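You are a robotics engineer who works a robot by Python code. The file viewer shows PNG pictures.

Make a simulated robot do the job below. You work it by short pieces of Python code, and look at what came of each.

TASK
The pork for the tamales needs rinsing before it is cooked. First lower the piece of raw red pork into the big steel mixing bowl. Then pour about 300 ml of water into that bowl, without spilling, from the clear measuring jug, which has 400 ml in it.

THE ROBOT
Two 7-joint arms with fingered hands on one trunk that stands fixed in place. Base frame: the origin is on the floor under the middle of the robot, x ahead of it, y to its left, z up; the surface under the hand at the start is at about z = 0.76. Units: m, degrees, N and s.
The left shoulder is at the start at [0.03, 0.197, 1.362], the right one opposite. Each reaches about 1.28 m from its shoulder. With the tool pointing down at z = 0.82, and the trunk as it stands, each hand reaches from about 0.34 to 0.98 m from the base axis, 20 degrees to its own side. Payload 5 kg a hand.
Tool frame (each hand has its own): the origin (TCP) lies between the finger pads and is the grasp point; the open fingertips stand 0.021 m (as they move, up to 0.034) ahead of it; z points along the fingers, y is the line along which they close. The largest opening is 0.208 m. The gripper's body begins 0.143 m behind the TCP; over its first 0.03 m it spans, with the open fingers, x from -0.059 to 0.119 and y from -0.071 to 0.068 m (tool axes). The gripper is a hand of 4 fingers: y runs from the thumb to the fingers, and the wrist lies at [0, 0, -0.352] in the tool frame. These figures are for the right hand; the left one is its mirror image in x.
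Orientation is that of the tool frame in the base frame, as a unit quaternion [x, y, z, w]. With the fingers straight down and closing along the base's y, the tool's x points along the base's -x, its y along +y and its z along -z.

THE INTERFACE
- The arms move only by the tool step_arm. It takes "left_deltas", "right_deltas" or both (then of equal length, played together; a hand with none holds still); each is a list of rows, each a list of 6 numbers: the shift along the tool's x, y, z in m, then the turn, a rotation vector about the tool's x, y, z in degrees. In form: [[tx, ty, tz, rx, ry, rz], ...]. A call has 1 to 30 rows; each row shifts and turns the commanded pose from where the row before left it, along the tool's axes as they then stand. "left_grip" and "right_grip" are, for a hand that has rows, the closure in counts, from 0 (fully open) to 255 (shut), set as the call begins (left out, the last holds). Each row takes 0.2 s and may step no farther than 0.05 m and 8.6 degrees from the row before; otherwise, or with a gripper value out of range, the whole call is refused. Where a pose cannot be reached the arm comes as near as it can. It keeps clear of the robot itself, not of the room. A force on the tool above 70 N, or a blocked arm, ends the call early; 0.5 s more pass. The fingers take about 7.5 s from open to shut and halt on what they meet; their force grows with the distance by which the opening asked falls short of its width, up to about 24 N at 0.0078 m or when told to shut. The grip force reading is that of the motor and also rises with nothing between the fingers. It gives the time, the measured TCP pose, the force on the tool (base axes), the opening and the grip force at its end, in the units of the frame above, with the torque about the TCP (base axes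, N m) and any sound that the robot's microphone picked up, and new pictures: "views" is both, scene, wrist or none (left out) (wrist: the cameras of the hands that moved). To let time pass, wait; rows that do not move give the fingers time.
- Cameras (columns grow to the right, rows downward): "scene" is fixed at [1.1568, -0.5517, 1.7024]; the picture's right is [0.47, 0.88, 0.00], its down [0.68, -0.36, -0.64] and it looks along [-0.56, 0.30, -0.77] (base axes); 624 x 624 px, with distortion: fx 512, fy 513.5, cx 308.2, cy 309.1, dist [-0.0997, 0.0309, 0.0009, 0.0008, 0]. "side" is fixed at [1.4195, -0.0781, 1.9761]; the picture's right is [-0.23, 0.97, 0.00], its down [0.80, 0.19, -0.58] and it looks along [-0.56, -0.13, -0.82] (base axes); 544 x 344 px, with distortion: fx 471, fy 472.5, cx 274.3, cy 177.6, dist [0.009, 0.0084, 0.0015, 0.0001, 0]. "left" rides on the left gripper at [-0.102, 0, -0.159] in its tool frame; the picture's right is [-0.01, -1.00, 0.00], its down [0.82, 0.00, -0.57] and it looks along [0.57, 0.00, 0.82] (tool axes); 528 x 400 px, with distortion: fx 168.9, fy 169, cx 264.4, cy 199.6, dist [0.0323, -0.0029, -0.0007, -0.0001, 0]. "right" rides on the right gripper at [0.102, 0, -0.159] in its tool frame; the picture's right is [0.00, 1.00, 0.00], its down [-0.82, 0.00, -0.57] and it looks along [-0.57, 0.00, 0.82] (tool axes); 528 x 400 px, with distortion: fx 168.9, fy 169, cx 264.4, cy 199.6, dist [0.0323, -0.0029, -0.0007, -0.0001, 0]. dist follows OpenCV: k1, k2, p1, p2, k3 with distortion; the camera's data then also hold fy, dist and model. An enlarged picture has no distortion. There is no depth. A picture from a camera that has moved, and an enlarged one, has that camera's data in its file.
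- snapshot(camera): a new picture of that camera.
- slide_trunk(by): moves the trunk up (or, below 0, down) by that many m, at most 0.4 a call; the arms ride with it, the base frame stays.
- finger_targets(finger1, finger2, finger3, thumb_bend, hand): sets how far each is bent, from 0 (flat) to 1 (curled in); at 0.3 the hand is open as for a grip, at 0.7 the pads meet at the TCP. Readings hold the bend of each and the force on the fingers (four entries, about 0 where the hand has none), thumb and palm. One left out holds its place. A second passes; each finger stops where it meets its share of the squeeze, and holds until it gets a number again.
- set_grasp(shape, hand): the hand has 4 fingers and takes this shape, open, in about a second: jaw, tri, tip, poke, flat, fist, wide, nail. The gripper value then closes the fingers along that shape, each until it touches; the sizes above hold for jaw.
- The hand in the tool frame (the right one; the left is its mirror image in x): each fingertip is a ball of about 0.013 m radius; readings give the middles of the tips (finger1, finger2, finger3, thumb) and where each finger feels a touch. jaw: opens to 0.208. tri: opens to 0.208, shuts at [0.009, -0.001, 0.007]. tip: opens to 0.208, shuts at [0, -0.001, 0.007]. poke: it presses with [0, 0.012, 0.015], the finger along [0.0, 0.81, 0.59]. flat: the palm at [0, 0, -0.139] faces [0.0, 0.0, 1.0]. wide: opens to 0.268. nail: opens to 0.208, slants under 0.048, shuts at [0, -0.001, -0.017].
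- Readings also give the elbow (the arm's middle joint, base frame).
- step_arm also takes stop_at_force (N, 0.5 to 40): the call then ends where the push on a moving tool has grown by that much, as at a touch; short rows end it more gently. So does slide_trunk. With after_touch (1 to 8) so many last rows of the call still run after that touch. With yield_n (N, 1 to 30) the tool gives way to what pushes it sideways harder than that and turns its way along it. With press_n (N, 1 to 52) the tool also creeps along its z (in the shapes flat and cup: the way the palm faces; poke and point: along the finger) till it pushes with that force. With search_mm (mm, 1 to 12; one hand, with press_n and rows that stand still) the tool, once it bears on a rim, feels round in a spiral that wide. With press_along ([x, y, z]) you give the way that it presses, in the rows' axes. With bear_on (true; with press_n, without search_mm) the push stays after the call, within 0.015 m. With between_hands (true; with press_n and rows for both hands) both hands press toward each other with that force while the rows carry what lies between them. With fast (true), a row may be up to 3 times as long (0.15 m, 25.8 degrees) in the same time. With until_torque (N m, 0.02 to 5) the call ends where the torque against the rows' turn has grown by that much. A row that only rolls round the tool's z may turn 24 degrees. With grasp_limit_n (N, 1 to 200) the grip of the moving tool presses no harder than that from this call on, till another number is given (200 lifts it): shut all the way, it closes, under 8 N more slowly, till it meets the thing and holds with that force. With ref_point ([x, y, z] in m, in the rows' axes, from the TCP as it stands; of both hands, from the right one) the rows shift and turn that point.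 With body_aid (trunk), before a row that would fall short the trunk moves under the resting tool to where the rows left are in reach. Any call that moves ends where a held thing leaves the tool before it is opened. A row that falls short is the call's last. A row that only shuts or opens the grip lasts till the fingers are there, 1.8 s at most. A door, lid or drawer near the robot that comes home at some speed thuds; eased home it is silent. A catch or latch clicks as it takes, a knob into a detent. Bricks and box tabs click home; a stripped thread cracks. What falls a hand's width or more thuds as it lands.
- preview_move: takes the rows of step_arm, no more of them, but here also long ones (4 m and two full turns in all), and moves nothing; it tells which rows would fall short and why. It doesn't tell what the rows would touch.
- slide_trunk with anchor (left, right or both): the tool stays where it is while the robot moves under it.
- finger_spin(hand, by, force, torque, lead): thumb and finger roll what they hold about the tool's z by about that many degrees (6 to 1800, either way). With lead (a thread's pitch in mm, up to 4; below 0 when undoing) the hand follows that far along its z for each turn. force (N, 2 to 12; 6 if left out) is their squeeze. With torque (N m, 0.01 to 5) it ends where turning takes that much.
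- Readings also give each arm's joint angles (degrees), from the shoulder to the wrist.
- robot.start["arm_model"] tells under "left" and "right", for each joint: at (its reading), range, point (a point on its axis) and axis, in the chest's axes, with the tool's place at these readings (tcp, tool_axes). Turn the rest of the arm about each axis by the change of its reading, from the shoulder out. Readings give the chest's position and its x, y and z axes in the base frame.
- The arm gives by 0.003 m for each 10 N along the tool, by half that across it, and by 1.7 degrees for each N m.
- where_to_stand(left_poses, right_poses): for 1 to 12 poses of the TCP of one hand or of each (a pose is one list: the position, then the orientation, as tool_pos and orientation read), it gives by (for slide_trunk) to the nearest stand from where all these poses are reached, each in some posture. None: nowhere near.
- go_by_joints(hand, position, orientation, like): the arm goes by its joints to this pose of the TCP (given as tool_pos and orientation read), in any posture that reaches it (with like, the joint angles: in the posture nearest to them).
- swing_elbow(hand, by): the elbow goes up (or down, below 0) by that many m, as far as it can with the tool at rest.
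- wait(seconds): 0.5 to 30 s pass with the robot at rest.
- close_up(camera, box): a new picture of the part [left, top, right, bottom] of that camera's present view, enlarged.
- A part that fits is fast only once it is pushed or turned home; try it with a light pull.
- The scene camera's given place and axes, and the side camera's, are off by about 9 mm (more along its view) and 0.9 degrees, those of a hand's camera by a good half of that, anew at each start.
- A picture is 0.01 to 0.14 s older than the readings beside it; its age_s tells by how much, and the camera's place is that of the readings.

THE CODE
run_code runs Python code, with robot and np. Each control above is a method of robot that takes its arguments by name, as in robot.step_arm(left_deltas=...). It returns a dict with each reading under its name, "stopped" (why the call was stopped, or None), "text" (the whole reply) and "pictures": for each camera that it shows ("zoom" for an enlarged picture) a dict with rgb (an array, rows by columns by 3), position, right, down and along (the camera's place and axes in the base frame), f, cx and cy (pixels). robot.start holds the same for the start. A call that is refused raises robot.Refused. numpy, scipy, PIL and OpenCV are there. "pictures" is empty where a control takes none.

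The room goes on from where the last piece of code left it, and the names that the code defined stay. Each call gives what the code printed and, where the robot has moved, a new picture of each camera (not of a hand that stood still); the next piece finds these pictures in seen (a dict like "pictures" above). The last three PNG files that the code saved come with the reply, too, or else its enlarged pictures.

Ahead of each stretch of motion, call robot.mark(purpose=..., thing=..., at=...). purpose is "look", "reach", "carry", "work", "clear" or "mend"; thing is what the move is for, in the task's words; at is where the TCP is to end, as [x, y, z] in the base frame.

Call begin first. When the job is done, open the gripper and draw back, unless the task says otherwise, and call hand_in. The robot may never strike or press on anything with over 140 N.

Request:
begin()

```text
The code runs in /workdir/runs/start0.
t: 0.0
left_tool_pos: [0.6492, 0.0657, 1.1955]
left_orientation: [0.0, 1.0, 0.0, -0.001]
left_contact_force: [-0.2, 0.7, -0.6]
left_wrist_torque: [-0.03, 0.04, -0.01]
left_width: 0.208
left_grasp_force: 0.0
left_shape: jaw
left_bend: [0.3, 0.3, 0.3, 0.3]
left_finger forces: [0.1, 0.0, 0.1, 0.0, 0.1, 0.0]
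left_fingertips: [[-0.0367, 0.1173, 0.0086], [0.0001, 0.1176, 0.0088], [0.0364, 0.1173, 0.0076], [-0.0002, -0.1194, 0.0058]]
left_joint angles: [-22.3, 30.6, -7.1, 100.5, -19.0, 56.2, 117.6]
left_elbow: [0.2895, 0.2334, 1.7635]
right_tool_pos: [0.6607, -0.5342, 1.1432]
right_orientation: [0.0, 1.0, 0.001, -0.001]
right_contact_force: [0.7, -0.6, -0.5]
right_wrist_torque: [-0.02, 0.03, -0.01]
right_width: 0.2078
right_grasp_force: 0.0
right_shape: jaw
right_bend: [0.3, 0.3, 0.3, 0.3]
right_finger forces: [0.0, 0.0, 0.0, 0.0, 0.0, 0.0]
right_fingertips: [[0.0378, 0.1158, 0.0094], [0.0003, 0.1157, 0.0088], [-0.0374, 0.1158, 0.0091], [0.0002, -0.1195, 0.0059]]
right_joint angles: [21.0, 28.4, -3.1, 87.8, -20.1, 57.0, -103.6]
right_elbow: [0.2785, -0.4224, 1.7053]
trunk travel left (down, up): [-0.215, 0.275]
chest position: [0.0053, -0.0016, 1.3613]
chest axes: [[1.0, 0.0002, -0.0039], [-0.0002, 1.0, 0.0014], [0.0039, -0.0014, 1.0]]
at 0 s; pictures: scene, right, left, side
```

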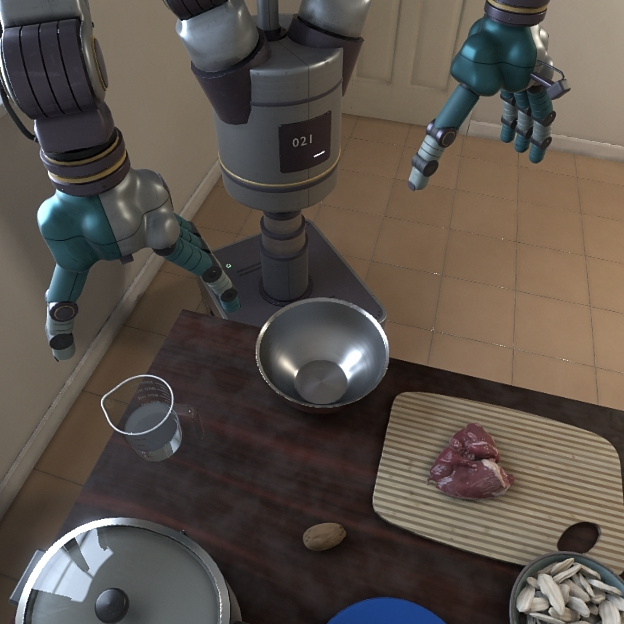

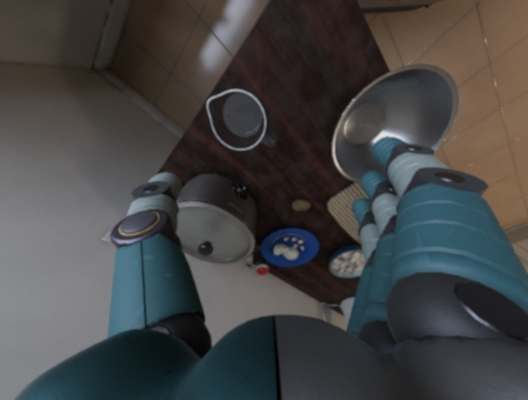

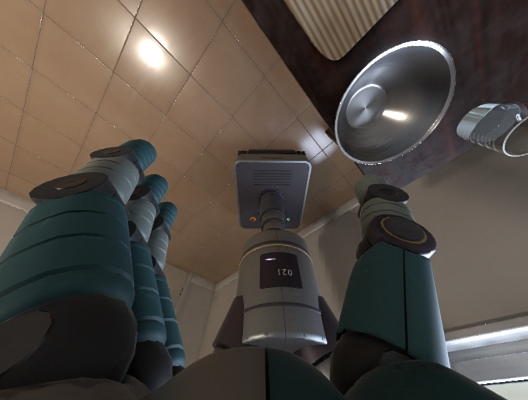

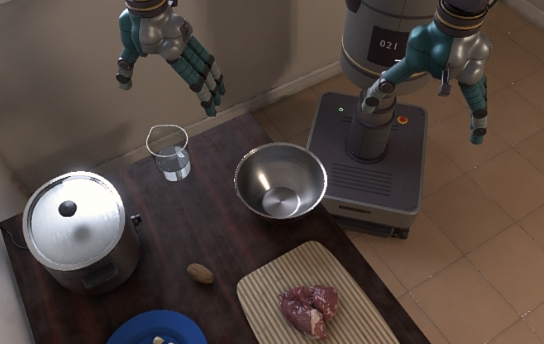

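```python
import numpy as np, cv2, json
from PIL import Image
print(robot.start.keys())
for k,p in robot.start['pictures'].items():
    print(k,{a:(b if a!='rgb' else b.shape) for a,b in p.items()})
print(robot.start['arm_model'])
z1=robot.close_up(camera='scene',box=[90,355,220,485])
z2=robot.close_up(camera='side',box=[130,110,220,200])
z3=robot.close_up(camera='right',box=[190,70,300,170])
print({a:(b if a!='rgb' else b.shape) for a,b in z1['pictures']['zoom'].items()})
```

```text
dict_keys(['stopped', 'text', 't', 'left_tool_pos', 'left_orientation', 'left_contact_force', 'left_wrist_torque', 'left_width', 'left_grasp_force', 'left_shape', 'left_bend', 'left_finger forces', 'left_fingertips', 'left_joint angles', 'left_elbow', 'right_tool_pos', 'right_orientation', 'right_contact_force', 'right_wrist_torque', 'right_width', 'right_grasp_force', 'right_shape', 'right_bend', 'right_finger forces', 'right_fingertips', 'right_joint angles', 'right_elbow', 'trunk travel left (down, up)', 'chest position', 'chest axes', 'pictures', 'arm_model'])
scene {'position': array([ 1.1568, -0.5517,  1.7024]), 'right': array([0.4705, 0.8824, 0.    ]), 'down': array([ 0.6783, -0.3617, -0.6396]), 'along': array([-0.5644,  0.3009, -0.7687]), 'f': 512.0, 'cx': 308.2, 'cy': 309.1, 'fy': 513.5, 'dist': array([-0.0997,  0.0309,  0.0009,  0.0008,  0.    ]), 'model': 'radial', 'age_s': 0.053, 'rgb': (624, 624, 3)}
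right {'position': array([ 0.5585, -0.5329,  1.3014]), 'right': array([0.0043, 1.    , 0.0025]), 'down': array([ 0.8204, -0.005 ,  0.5719]), 'along': array([ 5.719e-01, -4.000e-04, -8.204e-01]), 'f': 168.9, 'cx': 264.4, 'cy': 199.6, 'fy': 169.0, 'dist': array([ 0.0323, -0.0029, -0.0007, -0.0001,  0.    ]), 'model': 'radial', 'age_s': 0.054, 'rgb': (400, 528, 3)}
left {'position': array([0.7516, 0.0678, 1.3551]), 'right': array([ 0.0055, -1.    , -0.0017]), 'down': array([-0.819 , -0.0054,  0.5738]), 'along': array([-0.5738, -0.0018, -0.819 ]), 'f': 168.9, 'cx': 264.4, 'cy': 199.6, 'fy': 169.0, 'dist': array([ 0.0323, -0.0029, -0.0007, -0.0001,  0.    ]), 'model': 'radial', 'age_s': 0.03, 'rgb': (400, 528, 3)}
side {'position': array([ 1.4195, -0.0781,  1.9761]), 'right': array([-0.2317,  0.9728,  0.    ]), 'down': array([ 0.795 ,  0.1894, -0.5763]), 'along': array([-0.5606, -0.1336, -0.8172]), 'f': 471.0, 'cx': 274.3, 'cy': 177.6, 'fy': 472.5, 'dist': array([0.009 , 0.0084, 0.0015, 0.0001, 0.    ]), 'model': 'radial', 'age_s': 0.087, 'rgb': (344, 544, 3)}
{'left': {'at': [-22.3, 30.61, -7.08, 100.45, -18.96, 56.15, 117.6], 'range': [[-129.0, 129.0], [-84.0, 118.0], [-147.0, 147.0], [2.0, 147.0], [-164.0, 164.0], [-115.0, 115.0], [-172.0, 172.0]], 'point': [[0.0253, 0.1376, -0.1656], [0.0247, 0.1988, 0.0015], [0.0918, 0.2153, 0.1273], [0.2845, 0.2378, 0.4036], [0.4155, 0.1852, 0.3598], [0.6376, 0.0694, 0.1942], [0.6381, 0.0693, 0.1242]], 'axis': [[-0.0037, 0.3442, 0.9389], [0.3807, 0.8687, -0.317], [-0.4677, -0.1149, -0.8764], [0.2794, 0.9215, -0.2699], [-0.7398, 0.3858, 0.5512], [0.4632, 0.8863, 0.0014], [-0.0068, 0.002, 1.0]], 'slides': [False, False, False, False, False, False, False], 'tcp': [0.64, 0.0687, -0.1579], 'tool_axes': [[-1.0, -0.0002, -0.0068], [-0.0002, 1.0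, -0.002], [0.0068, -0.002, -1.0]]}, 'right': {'at': [20.96, 28.44, -3.13, 87.78, -20.11, 57.03, -103.63], 'range': [[-129.0, 129.0], [-84.0, 118.0], [-147.0, 147.0], [2.0, 147.0], [-164.0, 164.0], [-115.0, 115.0], [-172.0, 172.0]], 'point': [[0.0253, -0.1341, -0.1652], [0.0247, -0.1949, 0.0021], [0.0881, -0.261, 0.1126], [0.2706, -0.423, 0.346], [0.404, -0.4706, 0.304], [0.6499, -0.5302, 0.1424], [0.6504, -0.5303, 0.0724]], 'axis': [[0.0037, 0.3416, -0.9399], [0.3565, 0.8776, 0.3203], [0.4417, -0.4605, 0.77], [0.401, 0.8691, 0.2897], [0.8191, -0.1985, -0.5383], [0.2354, 0.9719, -0.0001], [0.0068, -0.0018, -1.0]], 'slides': [False, False, False, False, False, False, False], 'tcp': [0.6523, -0.5308, -0.2098], 'tool_axes': [[-1.0, -0.0003, -0.0068], [-0.0003, 1.0, -0.0018], [0.0068, -0.0018, -1.0]]}}
{'position': array([ 1.1568, -0.5517,  1.7024]), 'right': array([0.4705, 0.8824, 0.    ]), 'down': array([ 0.6783, -0.3617, -0.6396]), 'along': array([-0.5644,  0.3009, -0.7687]), 'f': 2346.6, 'cx': 1029.9, 'cy': -206.9, 'age_s': 0.053, 'rgb': (624, 624, 3)}
at 0 s; pictures: 002_zoom.png, 003_zoom.png, 004_zoom.png
```

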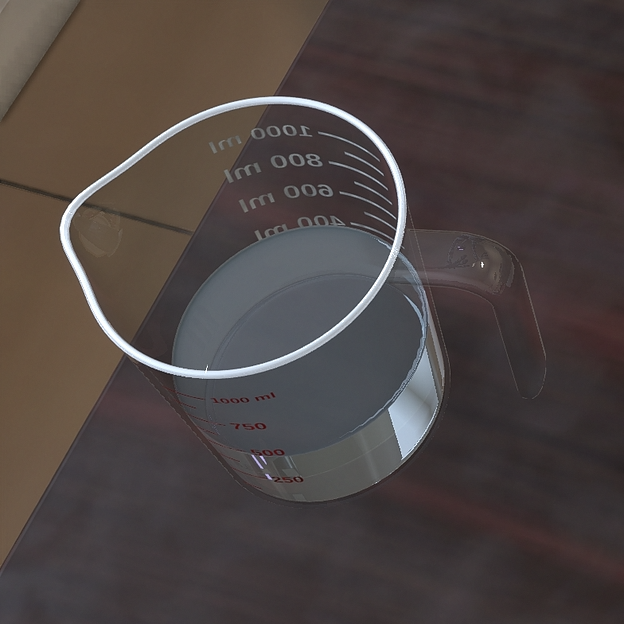

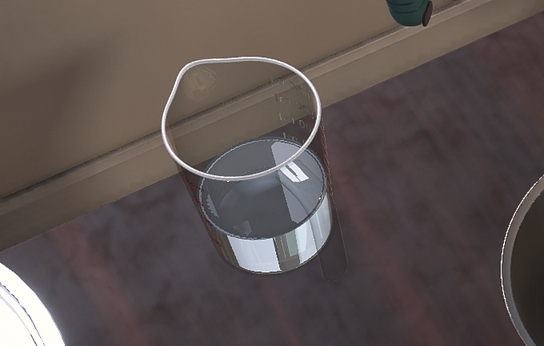

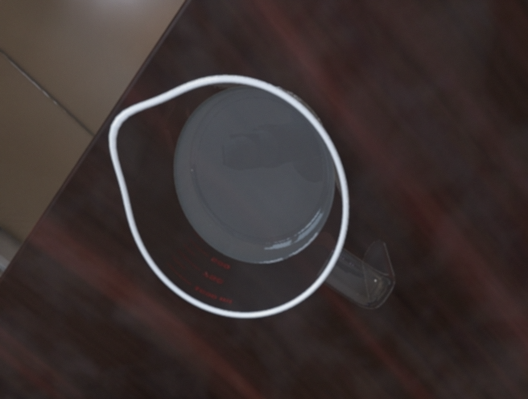

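```python
Z={'jug_scene':z1['pictures']['zoom'],'jug_side':z2['pictures']['zoom'],'jug_right':z3['pictures']['zoom']}
def cu(name,cam,box):
    Z[name]=robot.close_up(camera=cam,box=box)['pictures']['zoom']; return Z[name]
cu('pork_scene','scene',[415,405,530,520])
cu('pork_side','side',[255,275,364,344])
cu('jug_left','left',[440,85,528,175])
```

```text
at 0 s; pictures: 005_zoom.png, 006_zoom.png, 007_zoom.png
```

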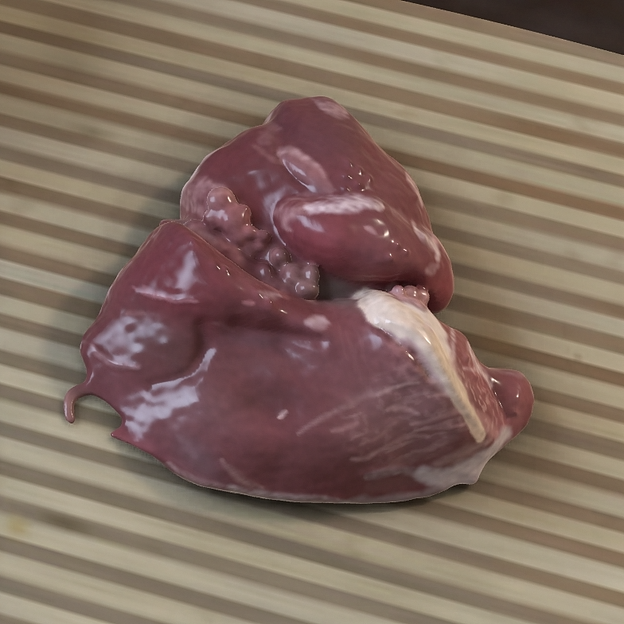

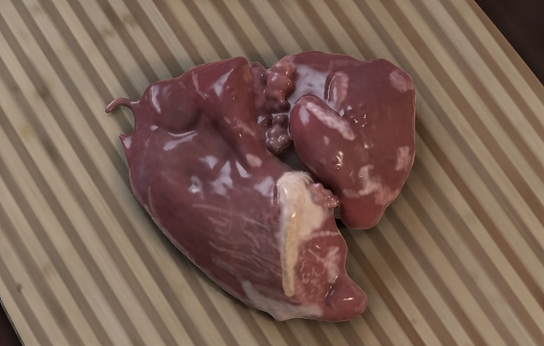

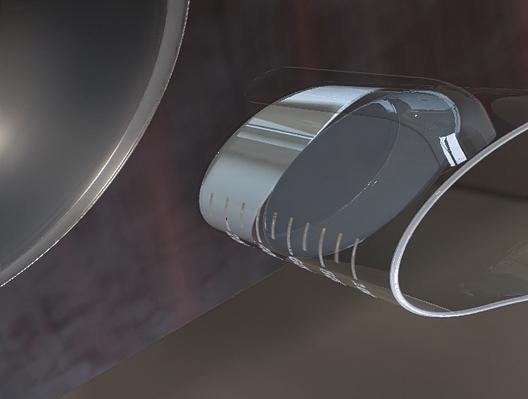

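```python
cu('bowl_scene','scene',[245,280,400,435])
cu('bowl_side','side',[210,135,352,225])
cu('bowl_left','left',[310,30,490,175])
```

```text
at 0 s; pictures: 008_zoom.png, 009_zoom.png, 010_zoom.png
```

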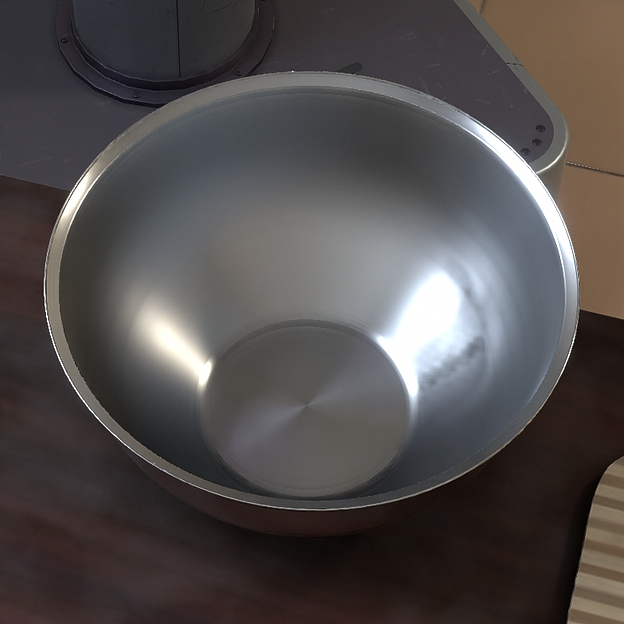

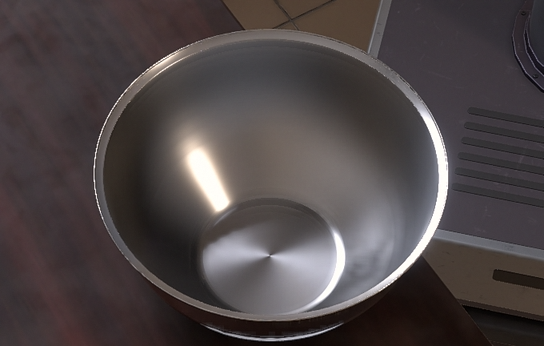

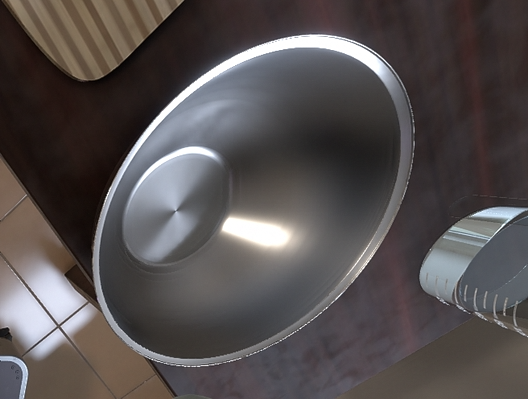

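```python
from scipy.spatial.transform import Rotation as Rot
from scipy.optimize import least_squares
S=robot.start['pictures']
def ray(p,uv):
    uv=np.array(uv,float)
    fy=p.get('fy',p['f'])
    if 'dist' in p:
        K=np.array([[p['f'],0,p['cx']],[0,fy,p['cy']],[0,0,1]])
        x,y=cv2.undistortPoints(uv.reshape(1,1,2),K,np.array(p['dist']))[0,0]
    else:
        x,y=(uv[0]-p['cx'])/p['f'],(uv[1]-p['cy'])/fy
    d=np.array(p['along'])+x*np.array(p['right'])+y*np.array(p['down'])
    return np.array(p['position']),d/np.linalg.norm(d)
def proj(p,X):
    X=np.atleast_2d(X)-p['position']
    c=np.stack([X@p['right'],X@p['down'],X@p['along']],1)
    x,y=c[:,0]/c[:,2],c[:,1]/c[:,2]
    if 'dist' in p:
        k1,k2,p1,p2,k3=p['dist']; r2=x*x+y*y; s=1+k1*r2+k2*r2**2+k3*r2**3
        x,y=x*s+2*p1*x*y+p2*(r2+2*x*x), y*s+p1*(r2+2*y*y)+2*p2*x*y
    return np.stack([p['f']*x+p['cx'],p.get('fy',p['f'])*y+p['cy']],1)
def tri(obs):
    A=np.zeros((3,3));b=np.zeros(3);rs=[ray(p,uv) for p,uv in obs]
    for o,d in rs:
        M=np.eye(3)-np.outer(d,d);A+=M;b+=M@o
    X=np.linalg.solve(A,b)
    return X,[round(float(np.linalg.norm(np.cross(X-o,d))),4) for o,d in rs]
def onz(p,uv,z):
    o,d=ray(p,uv);return o+d*(z-o[2])/d[2]
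np.set_printoptions(precision=4,suppress=True,linewidth=150)
print('bowl bottom',tri([(Z['bowl_scene'],(308,406)),(Z['bowl_side'],(270,256)),(Z['bowl_left'],(176,211))]))
print('pork tail',tri([(Z['pork_scene'],(71,419)),(Z['pork_side'],(107,110))]))
print('pork spot',tri([(Z['pork_scene'],(316,323)),(Z['pork_side'],(254,160))]))
print('pork fat end',tri([(Z['pork_scene'],(480,438)),(Z['pork_side'],(290,294))]))
print('spout',tri([(Z['jug_scene'],(66,222)),(Z['jug_side'],(186,66)),(Z['jug_right'],(117,120))]))
cu('bowl_right','right',[315,55,475,190])
cu('rh_scene','scene',[30,170,260,400])
cu('rh_side','side',[100,40,240,130])
```

```text
bowl bottom (array([ 0.6686, -0.2446,  0.7603]), [0.014, 0.0069, 0.0115])
pork tail (array([ 0.951 , -0.1811,  0.7429]), [0.0052, 0.0052])
pork spot (array([ 0.9733, -0.097 ,  0.781 ]), [0.0059, 0.0059])
pork fat end (array([ 1.0314, -0.0653,  0.7646]), [0.0066, 0.0066])
spout (array([ 0.5893, -0.6548,  0.9041]), [0.012, 0.0023, 0.0101])
at 0 s; pictures: 011_zoom.png, 012_zoom.png, 013_zoom.png
```

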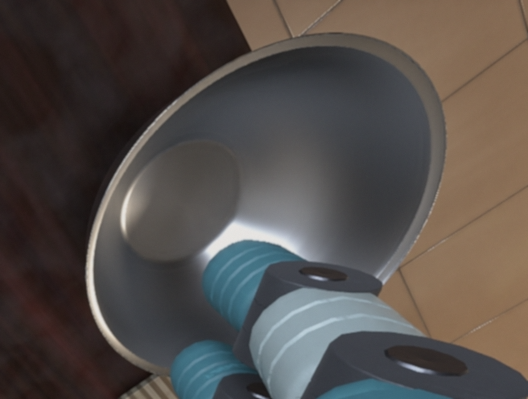

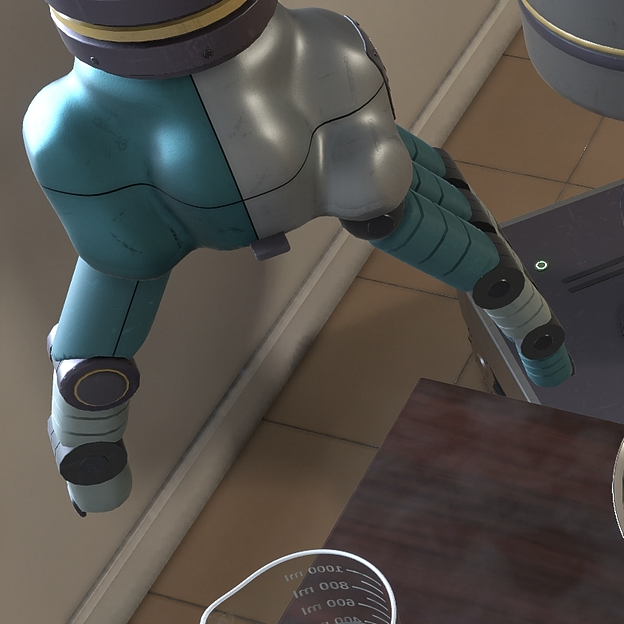

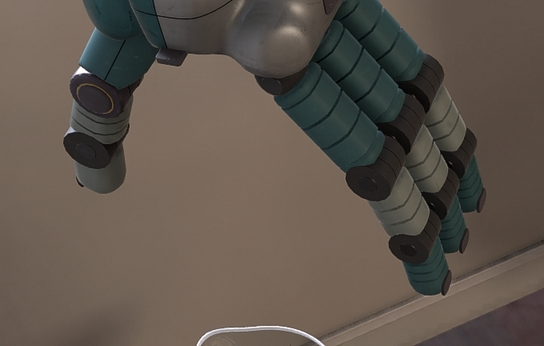

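```python
cu('lh_scene','scene',[395,50,575,230])
cu('lh_side','side',[350,60,500,155])
cu('mid_right','right',[225,160,385,290])
```

```text
at 0 s; pictures: 014_zoom.png, 015_zoom.png, 016_zoom.png
```

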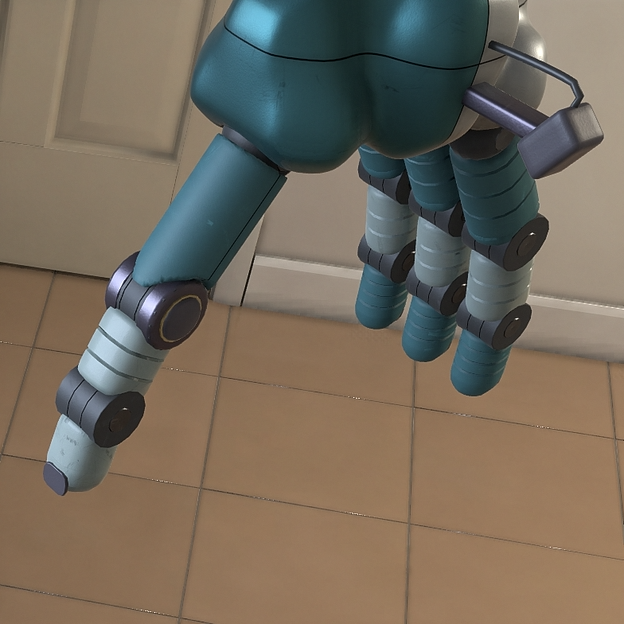

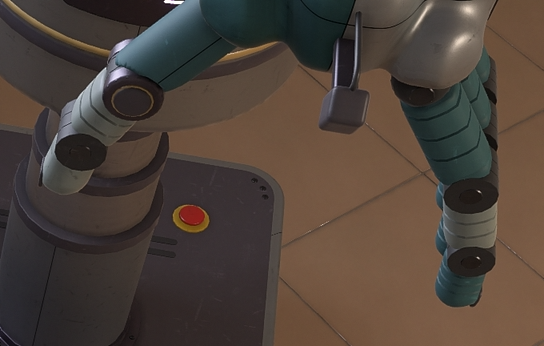

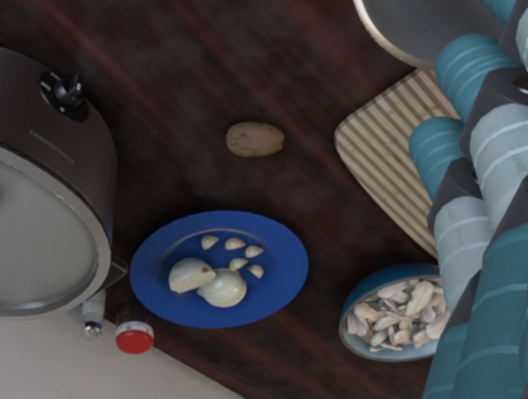

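```python
cu('base_left','left',[220,140,340,240])
cu('base_side','side',[235,80,365,160])
cu('corner_right','right',[225,0,425,120])
```

```text
at 0 s; pictures: 017_zoom.png, 018_zoom.png, 019_zoom.png
```

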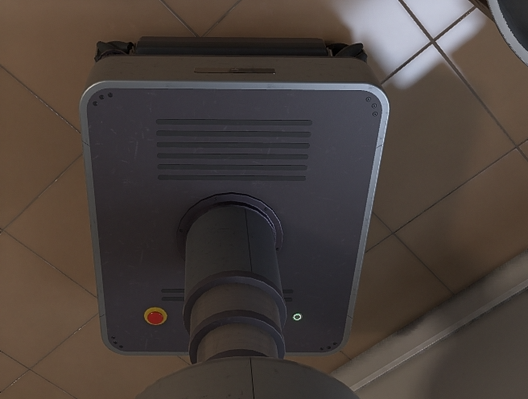

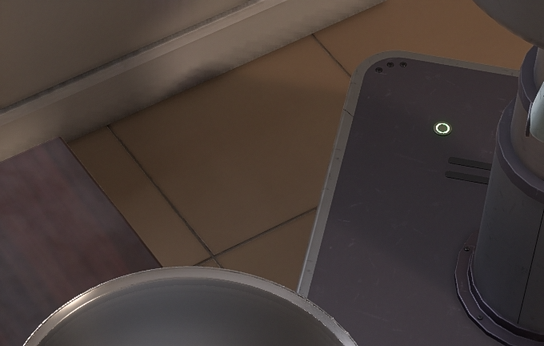

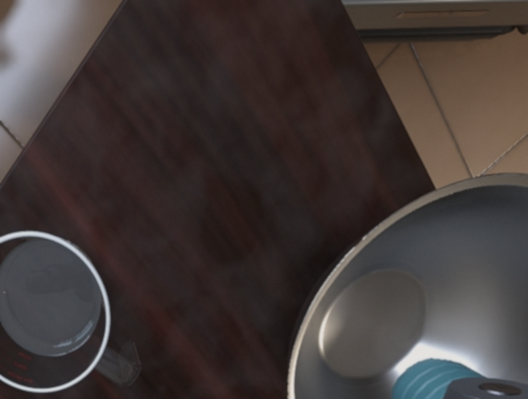

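```python
st=robot.start
def pose(r,h): return np.array(r[h+'_tool_pos']),Rot.from_quat(r[h+'_orientation'])
def tips(r,h):
    p,R=pose(r,h);return p+R.apply(np.array(r[h+'_fingertips']))
TR,TL=tips(st,'right'),tips(st,'left')
cams=['scene','side','right','left']
def camof(n): return n.split('_')[-1]
def adj(p,d):
    q=dict(p);R=Rot.from_rotvec(d[3:])
    q['position']=np.array(p['position'])+d[:3]
    for k in('right','down','along'): q[k]=R.apply(p[k])
    return q
known=[('rh_scene',(102,485),TR[3]),('rh_scene',(549,366),TR[2]),('rh_side',(101,171),TR[3]),('rh_side',(428,276),TR[2]),('rh_side',(447,236),TR[1]),('rh_side',(466,197),TR[0]),
('lh_scene',(76,464),TL[3]),('lh_scene',(379,306),TL[2]),('lh_scene',(427,338),TL[1]),('lh_scene',(476,371),TL[0]),('lh_side',(65,173),TL[3]),('lh_side',(458,287),TL[0])]
for n,uv,X in known: print(n,uv,proj(Z[n],X)[0])
shared={'bowlc':[('bowl_scene',(308,406)),('bowl_side',(270,256)),('bowl_left',(176,211))],
'tail':[('pork_scene',(71,419)),('pork_side',(107,110))],
'spot':[('pork_scene',(316,323)),('pork_side',(254,160))],
'fat':[('pork_scene',(480,438)),('pork_side',(290,294))],
'spout':[('jug_scene',(66,222)),('jug_side',(186,66)),('jug_right',(117,120))],
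'led':[('rh_scene',(541,265)),('base_side',(442,128)),('base_left',(297,316))],
'estop':[('lh_side',(192,215)),('base_left',(155,317))],
'corner':[('rh_scene',(420,378)),('base_side',(60,137))],
'bolt':[('bowl_scene',(537,142)),('base_left',(103,97))],
}
del shared['bolt']
bowlpts={'bowl_scene':[(293,71),(44,290),(579,295),(300,510),(180,96),(471,116),(90,166),(548,190),(100,422),(520,433),(420,493),(200,489)],
'bowl_side':[(270,29),(94,175),(449,165),(270,320),(150,68),(400,77),(140,272),(400,277)],
'bowl_left':[(315,35),(414,135),(93,262),(190,366),(200,75),(318,305),(120,162)],
'bowl_right':[(325,33),(445,130),(86,275),(240,60),(150,125),(410,240),(130,358)]}
jugpts={'jug_scene':[(280,100),(402,205),(210,374),(340,326),(190,122),(360,125),(130,351),(280,361),(385,275)],
'jug_side':[(250,59),(319,110),(235,178),(290,158),(300,74),(185,166)],
'jug_right':[(228,78),(345,205),(245,315),(300,108),(315,285),(170,285)]}
names=list(shared)
def unpack(x):
    D={c:x[6*i:6*i+6] for i,c in enumerate(cams)}
    P={n:x[24+3*i:27+3*i] for i,n in enumerate(names)}
    return D,P,x[-8:-4],x[-4:]
def res(x):
    D,P,B,J=unpack(x);r=[]
    A={n:adj(Z[n],D[camof(n)]) for n in Z}
    for c in cams:
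        s=1 if c in('scene','side') else .55
        r+=list(D[c][:3]/(0.007*s))+list(D[c][3:]/np.radians(0.6*s))
    for n,uv,X in known:
        p=A[n];r+=list((proj(p,X)[0]-uv)/p['f']*np.linalg.norm(X-p['position'])/0.0015)
    for k in names:
        for n,uv in shared[k]:
            p=A[n];r+=list((proj(p,P[k])[0]-uv)/(4 if k=='spout' else 2))
    for pts,C in((bowlpts,B),(jugpts,J)):
        for n,l in pts.items():
            for uv in l:
                X=onz(A[n],uv,C[2]);r.append((np.linalg.norm(X[:2]-C[:2])-C[3])/0.0012)
    return np.array(r)
x0=np.r_[np.zeros(24),np.concatenate([tri([(Z[n],uv) for n,uv in shared[k]])[0] for k in names]),[.67,-.245,.88,.13],[.63,-.6,.9,.06]]
sol=least_squares(res,x0,x_scale=0.01)
D,P,B,J=unpack(sol.x)
print('cost',sol.cost,len(sol.fun))
for c in cams: print(c,D[c][:3],np.degrees(D[c][3:]))
print(P,B,J)
print(np.round(sol.fun,1))
```

```text
rh_scene (102, 485) [120.8644 497.6725]
rh_scene (549, 366) [571.8357 384.8482]
rh_side (101, 171) [ 86.8178 178.775 ]
rh_side (428, 276) [412.0164 284.6366]
rh_side (447, 236) [430.2393 241.7242]
rh_side (466, 197) [448.1637 201.5925]
lh_scene (76, 464) [118.2463 487.7743]
lh_scene (379, 306) [421.8446 331.0614]
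lh_scene (427, 338) [468.7746 365.717 ]
lh_scene (476, 371) [518.6099 400.4284]
lh_side (65, 173) [ 48.0046 180.0601]
lh_side (458, 287) [436.2025 294.7931]
cost 36.701774347784564 141
scene [ 0.0136  0.002  -0.0006] [-0.2759 -0.0516 -0.9405]
side [ 0.0009 -0.0066 -0.0034] [-0.1138 -0.1687  0.1287]
right [ 0.0023 -0.0092  0.0054] [-0.1865 -0.388  -0.3718]
left [-0.004  -0.0032  0.0006] [-0.3942  0.0355 -0.1418]
{'bowlc': array([ 0.6767, -0.2477,  0.7608]), 'tail': array([ 0.9729, -0.1897,  0.7703]), 'spot': array([ 0.9951, -0.1079,  0.8071]), 'fat': array([ 1.0514, -0.0772,  0.7896]), 'spout': array([ 0.5969, -0.6591,  0.9021]), 'led': array([-0.216 , -0.1467,  0.2677]), 'estop': array([-0.2508,  0.1594,  0.2366]), 'corner': array([ 0.3342, -0.4392,  0.7528])} [ 0.6765 -0.2474  0.8833  0.1302] [ 0.6377 -0.5998  0.9064  0.0587]
[ 1.9  0.3 -0.1 -0.5 -0.1 -1.6  0.1 -0.9 -0.5 -0.2 -0.3  0.2  0.6 -2.4  1.4 -0.6 -1.2 -1.1 -1.  -0.8  0.2 -1.2  0.1 -0.4 -0.6  0.2 -0.2  0.7  0.5
  0.1  0.1  0.5 -0.3 -0.7 -0.9 -1.3  1.3 -0.4  0.3 -0.4 -0.4  0.3 -0.3  0.4  0.4 -0.1 -0.6  0.4 -0.4 -0.4 -0.1 -0.1 -0.6 -1.1  0.   0.1  0.  -0.1
 -0.  -0.1 -0.1  0.2  0.   0.1  0.1 -0.2  0.2 -0.1  0.6  0.3 -0.7  0.2 -0.2 -0.2  0.2 -0.2  0.1 -0.8 -0.  -0.  -0.  -0.   0.   0.1  0.  -0.1  0.1
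  0.4 -0.2  0.2  0.9 -0.1 -0.1 -0.   0.2  0.5  0.1  0.3  0.8  0.5  0.4 -0.4  0.7 -0.7  0.2  0.4 -0.6  2.4 -1.2  2.1  0.  -3.5  0.9 -0.3  0.9 -0.5
 -1.7  0.2 -1.2 -1.7  0.1  0.1 -0.2 -0.1 -0.1  0.   0.1 -0.2  0.5 -0.3  0.8  0.1 -0.3  0.3  0.1  0.  -0.4  0.1 -0.4 -0.3  0.2]
at 0 s; pictures: none, as the robot has not moved
```

```python
A={n:adj(Z[n],D[camof(n)]) for n in Z}
SA={c:adj(S[c],D[c]) for c in cams}
pp={'tail':((71,419),(107,110)),'tail2':((113,434),(121,136)),'spot':((316,323),(254,160)),'fat':((480,438),(290,294)),'fatstart':((365,295),(288,175)),'small':((282,414),(194,187)),
'peak':((170,221),(245,58)),'lobeend':((278,208),(303,98)),'farspot':((330,106),(400,80)),'spot2':((298,165),(339,87)),'knob':((528,385),(364,305)),'bumps':((410,293),(325,196)),'pale':((430,245),(368,185)),'lowc':((472,483),(278,319))}
for k,(a,b) in pp.items(): print(k,*tri([(A['pork_scene'],a),(A['pork_side'],b)]))
print('handle end',tri([(A['jug_scene'],(530,394)),(A['jug_side'],(335,277)),(A['jug_left'],(250,92)),(A['jug_right'],(378,245))]))
print('handle bend',tri([(A['jug_scene'],(508,262)),(A['jug_right'],(380,295))]))
# top-down ortho maps
def ortho(p,z,xr,yr,s):
    xs=np.arange(xr[0],xr[1],s);ys=np.arange(yr[0],yr[1],s)
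    X,Y=np.meshgrid(xs,ys,indexing='ij')
    uv=proj(p,np.stack([X.ravel(),Y.ravel(),np.full(X.size,z)],1)).reshape(*X.shape,2).astype(np.float32)
    im=cv2.remap(p['rgb'],uv[...,0],uv[...,1],cv2.INTER_LINEAR).copy()
    return im
def grid(im,xr,yr,s,g):
    for x in np.arange(np.ceil(xr[0]/g)*g,xr[1],g):
        r=int((x-xr[0])/s);cv2.line(im,(0,r),(im.shape[1],r),(0,255,0),1);cv2.putText(im,'%.2f'%x,(0,r-2),0,.4,(255,255,0),1)
    for y in np.arange(np.ceil(yr[0]/g)*g,yr[1],g):
        c=int((y-yr[0])/s);cv2.line(im,(c,0),(c,im.shape[0]),(0,255,0),1);cv2.putText(im,'%.2f'%y,(c+2,12),0,.4,(255,255,0),1)
    return im
xr,yr=(.88,1.12),(-.23,.01)
a=grid(ortho(A['pork_scene'],.785,xr,yr,.0004),xr,yr,.0004,.04);b=grid(ortho(A['pork_side'],.785,xr,yr,.0004),xr,yr,.0004,.04)
Image.fromarray(np.hstack([a,b])).save('o1.png')
xr,yr=(.25,1.35),(-.95,.2)
a=grid(ortho(SA['scene'],.757,xr,yr,.0016),xr,yr,.0016,.1);b=grid(ortho(SA['side'],.757,xr,yr,.0016),xr,yr,.0016,.1)
Image.fromarray(np.hstack([a,b])).save('o2.png')
```

```text
tail [ 0.9729 -0.1898  0.7704] [0.0001, 0.0001]
tail2 [ 0.9843 -0.1794  0.7686] [0.0002, 0.0002]
spot [ 0.9951 -0.108   0.8071] [0.0001, 0.0001]
fat [ 1.0514 -0.0773  0.7896] [0.0002, 0.0002]
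fatstart [ 0.9983 -0.0891  0.8114] [0.0018, 0.0018]
small [ 1.0125 -0.1351  0.7972] [0.0002, 0.0002]
peak [ 0.9378 -0.1235  0.7962] [0.0003, 0.0003]
lobeend [ 0.955  -0.0897  0.8035] [0.0005, 0.0005]
farspot [ 0.9311 -0.0423  0.7968] [0.0003, 0.0003]
spot2 [ 0.9456 -0.0727  0.8047] [0.0002, 0.0002]
knob [ 1.043  -0.04    0.7725] [0.0, 0.0]
bumps [ 1.0025 -0.0693  0.8021] [0.0006, 0.0006]
pale [ 0.9914 -0.0492  0.7998] [0.0001, 0.0001]
lowc [ 1.0593 -0.0808  0.7703] [0.0001, 0.0001]
handle end (array([ 0.6858, -0.5235,  0.7883]), [0.0053, 0.0023, 0.0072, 0.0055])
handle bend (array([ 0.6901, -0.5188,  0.8919]), [0.0023, 0.0023])
at 0 s; pictures: o1.png, o2.png
```

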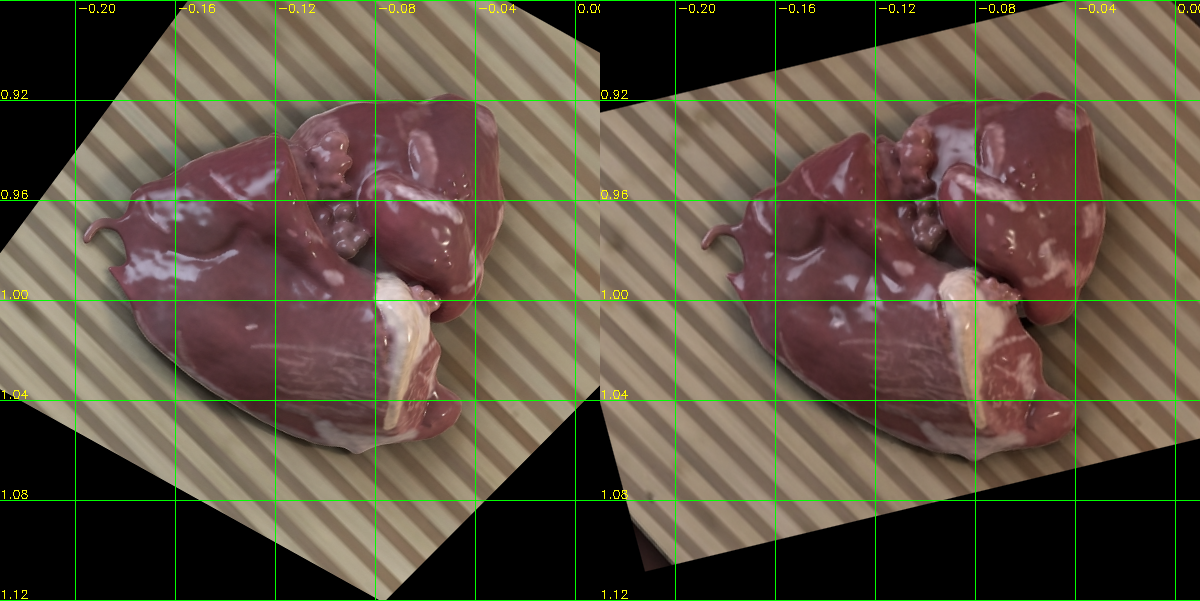

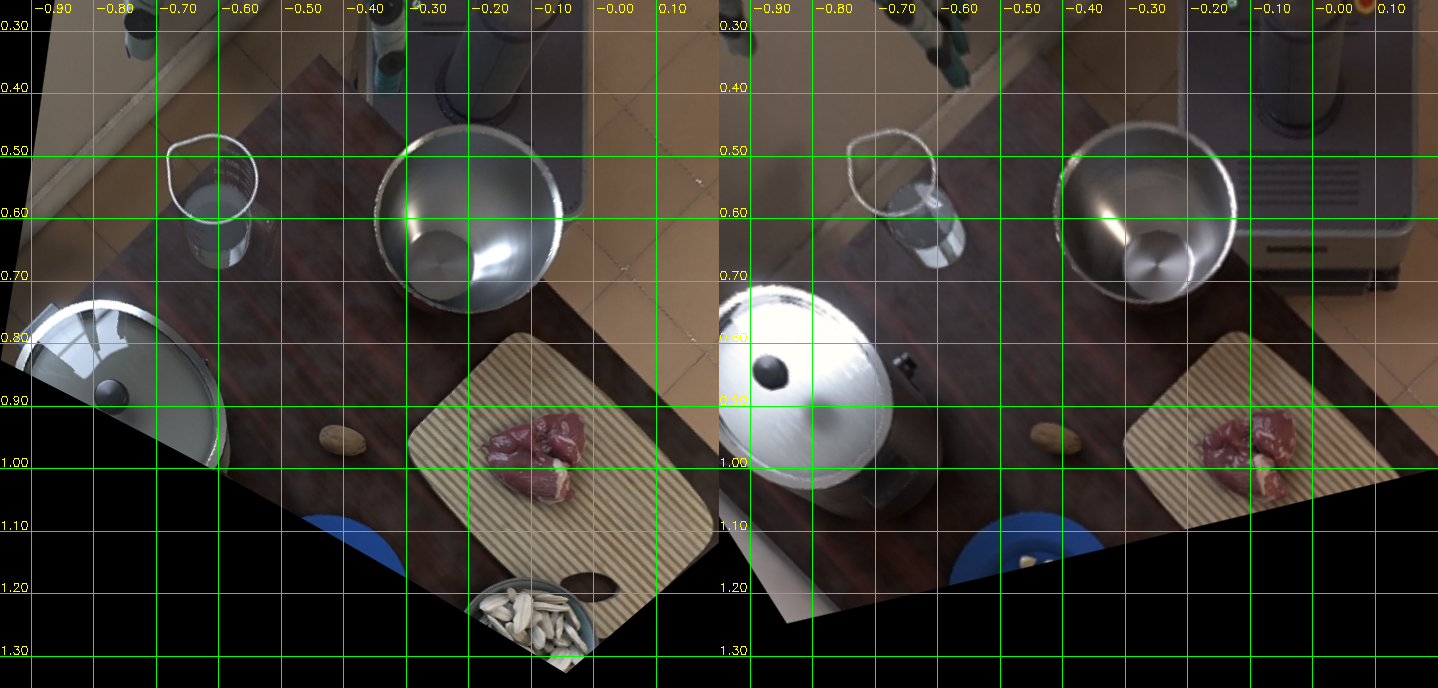

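```python
from scipy import ndimage as ndi
xr,yr=(.90,1.08),(-.21,-.01);s=.0005
zs=np.arange(.755,.822,.001)
def feat(im):
    im=im.astype(np.float32)
    g=np.log(im+8)
    return np.dstack([g[...,0],2*(g[...,0]-g[...,1]),2*(g[...,1]-g[...,2])])
C=[]
for z in zs:
    a=feat(ortho(A['pork_scene'],z,xr,yr,s));b=feat(ortho(A['pork_side'],z,xr,yr,s))
    G=lambda x,sg=5:cv2.GaussianBlur(x,(0,0),sg)
    a=G(a,1);b=G(b,1)
    a0=a-G(a);b0=b-G(b)
    n=G((a0*b0).sum(2))/np.sqrt(G((a0*a0).sum(2))*G((b0*b0).sum(2))+1e-8)
    C.append(n)
C=np.array(C)
# SGM
cost=(1-C).transpose(1,2,0)
def sgm(cost,P1=.15,P2=4):
    tot=np.zeros_like(cost)
    for ax in(0,1):
        for fl in(0,1):
            c=np.moveaxis(cost,ax,0);c=c[::-1] if fl else c
            L=np.zeros_like(c);L[0]=c[0]
            for i in range(1,len(c)):
                p=L[i-1];m=p.min(1,keepdims=True)
                up=np.pad(p,((0,0),(1,0)),mode='edge')[:,:-1];dn=np.pad(p,((0,0),(0,1)),mode='edge')[:,1:]
                L[i]=c[i]+np.minimum(np.minimum(p,m+P2),np.minimum(up,dn)+P1)-m
            L=L[::-1] if fl else L
            tot+=np.moveaxis(L,0,ax)
    return tot
H=zs[sgm(cost).argmin(2)]
im=cv2.applyColorMap(((H-.755)/.067*255).astype(np.uint8),cv2.COLORMAP_TURBO)[...,::-1]
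im=cv2.resize(im,None,fx=2,fy=2)
Image.fromarray(grid(im.copy(),xr,yr,s/2,.02)).save('h.png')
print('     ',np.round(np.arange(yr[0],yr[1],.01)*100).astype(int))
for i in range(0,H.shape[0],20): print('%.2f'%(xr[0]+i*s),np.round((H[i,::20]-.76)*1000).astype(int))
```

```text
[-21 -20 -19 -18 -17 -16 -15 -14 -13 -12 -11 -10  -9  -8  -7  -6  -5  -4  -3  -2]
0.90 [18 19 19 18  9  5  8  8  8  8  8  8  8  8  8  8  8  8  8  8]
0.91 [35 35 33 24 14  8  8  9  9  8  8  9 11 11 54 57 57 55  8  8]
0.92 [52 50 40 30  9  9  9  9  9  9  9 58 57 57 57 55 57 57 56 57]
0.93 [61 56 46  9  9  9  9 60 59 19 19 14 33 36 39 36 40 34 57 55]
0.94 [50 61 10  9  9 10 19 25 31 38 37 40 50 44 46 46 43 29 58 57]
0.95 [61 61 10 10 10 11 20 36 47 42 38 41 45 45 50 51 38 29 54 57]
0.96 [61 10 10 10 11 12 38 42 46 41 38 40 51 50 43 49 51 33 56 55]
0.97 [10 10 10 10 14 22 30 44 47 48 41 40 53 58 56 54 36 35 60 58]
0.98 [10 10 10 10 10 25 31 33 43 50 43 43 43 60 55 51 44 31 19 58]
0.99 [10 10 10 11 15 23 25 30 41 46 48 43 41 41 36 42 44 26 20  9]
1.00 [10 10 10 10 12 23 27 34 36 44 49 50 50 45 44 44 41 23 12  9]
1.01 [10 10 10 10 12 23 28 36 34 44 46 55 55 54 42 31 22 13  9  9]
1.02 [10 10 10 10 10 13 22 30 34 37 43 53 57 55 43 31 23 10  9  9]
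1.03 [10 10 10 10 10 10 16 19 28 37 40 46 53 50 44  5 20 10  9  9]
1.04 [ 1 11 10 10 10 10 10 16 19 24 28 34 46 43 36 27 22 13 10  9]
1.05 [15 20 14 13 10 10 10 10 10 16 18 20 31 34 25 21 12 11 10 11]
1.06 [ 9 36 61 61 61 11 10 10 10 10 10  9  9 11 12 12 12 18 33 26]
1.07 [10 49 60 61 61 11 13 12 10 10 11 13 10 11 20 61 54 46 38 30]
1.08 [10 51 61 61 61 26 61 14 10 10 16 61 61 61 61 60 57 50 41 33]
at 0 s; pictures: h.png
```

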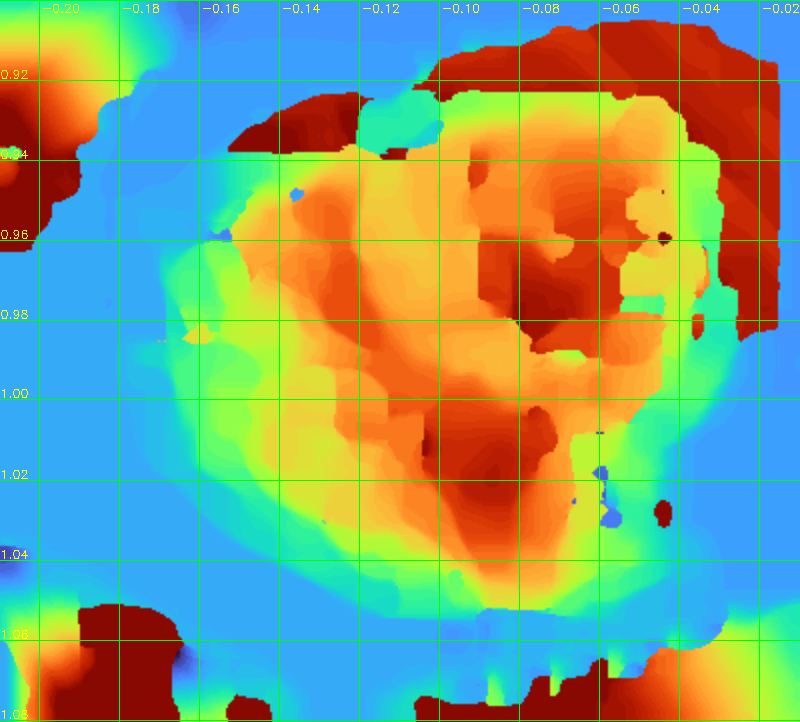

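```python
print('wall',onz(A['base_side'],(100,128),0),onz(A['base_side'],(330,28),0))
p0,R0=pose(st,'right')
for k,(a,b) in {'mcp':((372,228),(280,85)),'pip':((497,292),(368,184)),'dip':((541,342),(410,249)),'t1':((100,387),(97,98)),'t2':((93,463),(86,148)),'tab':((271,250),(170,60))}.items():
    X,e=tri([(A['rh_scene'],a),(A['rh_side'],b)]);print(k,R0.inv().apply(X-p0),e)
print('pot knob',tri([(SA['scene'],(111,604)),(SA['side'],(67,208)),(SA['right'],(205,248))]))
def fitc(pts,x0):
    f=lambda C:[np.linalg.norm(onz(A[n],uv,C[2])[:2]-C[:2])-C[3] for n,l in pts.items() for uv in l]
    s=least_squares(f,x0);return s.x,np.abs(s.fun).max()
water={'jug_scene':[(173,355),(200,285),(250,243),(320,227),(385,244),(427,315),(412,372),(370,425),(290,456),(230,447)],
'jug_side':[(200,197),(230,151),(272,139),(327,183),(300,227),(255,238),(215,224)],
'jug_right':[(174,170),(195,112),(245,88),(200,238),(260,263),(310,240)]}
print('water',fitc(water,[.637,-.6,.81,.05]))
bot={'jug_scene':[(310,502),(270,497),(360,490),(400,463),(430,425)],'jug_side':[(270,274),(240,268),(300,265),(325,243)],'jug_left':[(200,200),(210,165),(240,125),(212,228)]}
print('bottom',fitc(bot,[.637,-.6,.76,.05]))
for n,l in bot.items():
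    for z in (.755,.76,.765): print(n,z,[round(np.linalg.norm(onz(A[n],uv,z)[:2]-J[:2]),4) for uv in l])
# rim outline from the right camera
for uv in [(113,135),(117,120),(130,111),(160,100),(190,84),(118,165),(128,205),(140,245)]:
    X=onz(A['jug_right'],uv,J[2])[:2]-J[:2];print(uv,round(np.linalg.norm(X),4),round(np.degrees(np.arctan2(X[1],X[0])),1))
for uv in [(66,240),(66,222),(80,198),(125,168),(160,138),(78,270),(92,300)]:
    X=onz(A['jug_scene'],uv,J[2])[:2]-J[:2];print(uv,round(np.linalg.norm(X),4),round(np.degrees(np.arctan2(X[1],X[0])),1))
def bright(n,f,g=.55,k=1.6):
    im=(255*(Z[n]['rgb']/255.)**g).astype(np.uint8);Image.fromarray(cv2.resize(im,None,fx=k,fy=k,interpolation=cv2.INTER_CUBIC)).save(f)
bright('jug_scene','a.png');bright('jug_right','b.png');bright('jug_left','c.png')
```

```text
wall [-0.3646 -0.6096 -0.    ] [-0.6264 -0.3412  0.    ]
mcp [-0.0396  0.0459 -0.1342] [0.0001, 0.0001]
pip [-0.0504  0.0935 -0.0775] [0.0007, 0.0007]
dip [-0.0476  0.1116 -0.0255] [0.0001, 0.0001]
t1 [-0.0162 -0.0924 -0.0764] [0.0, 0.0]
t2 [-0.0161 -0.1132 -0.0302] [0.0005, 0.0005]
tab [-0.0693  0.0002 -0.1682] [0.0, 0.0]
pot knob (array([ 0.9542, -0.718 ,  0.9893]), [0.0009, 0.0015, 0.001])
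water (array([ 0.6381, -0.5992,  0.8188,  0.051 ]), np.float64(0.003179295471384902))
bottom (array([ 0.6351, -0.6007,  0.7697,  0.0518]), np.float64(0.0020567786463716667))
jug_scene 0.755 [np.float64(0.0437), np.float64(0.0462), np.float64(0.0418), np.float64(0.0411), np.float64(0.0424)]
jug_scene 0.76 [np.float64(0.0457), np.float64(0.0474), np.float64(0.0443), np.float64(0.0436), np.float64(0.0443)]
jug_scene 0.765 [np.float64(0.0477), np.float64(0.0487), np.float64(0.0469), np.float64(0.0461), np.float64(0.0463)]
jug_side 0.755 [np.float64(0.0408), np.float64(0.0424), np.float64(0.0402), np.float64(0.0438)]
jug_side 0.76 [np.float64(0.0443), np.float64(0.0445), np.float64(0.0437), np.float64(0.0458)]
jug_side 0.765 [np.float64(0.0478), np.float64(0.0469), np.float64(0.0472), np.float64(0.048)]
jug_left 0.755 [np.float64(0.0434), np.float64(0.0361), np.float64(0.0346), np.float64(0.0549)]
jug_left 0.76 [np.float64(0.046), np.float64(0.0409), np.float64(0.0396), np.float64(0.0543)]
jug_left 0.765 [np.float64(0.049), np.float64(0.0459), np.float64(0.0447), np.float64(0.0542)]
(113, 135) 0.0693 -120.2
(117, 120) 0.0701 -126.3
(130, 111) 0.0669 -132.6
(160, 100) 0.06 -146.2
(190, 84) 0.0591 -162.7
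(118, 165) 0.0637 -109.4
(128, 205) 0.0585 -91.7
(140, 245) 0.0589 -71.3
(66, 240) 0.0679 -116.1
(66, 222) 0.07 -122.5
(80, 198) 0.0688 -131.4
(125, 168) 0.06 -146.8
(160, 138) 0.0594 -163.2
(78, 270) 0.0621 -104.0
(92, 300) 0.0589 -90.0
at 0 s; pictures: a.png, b.png, c.png
```

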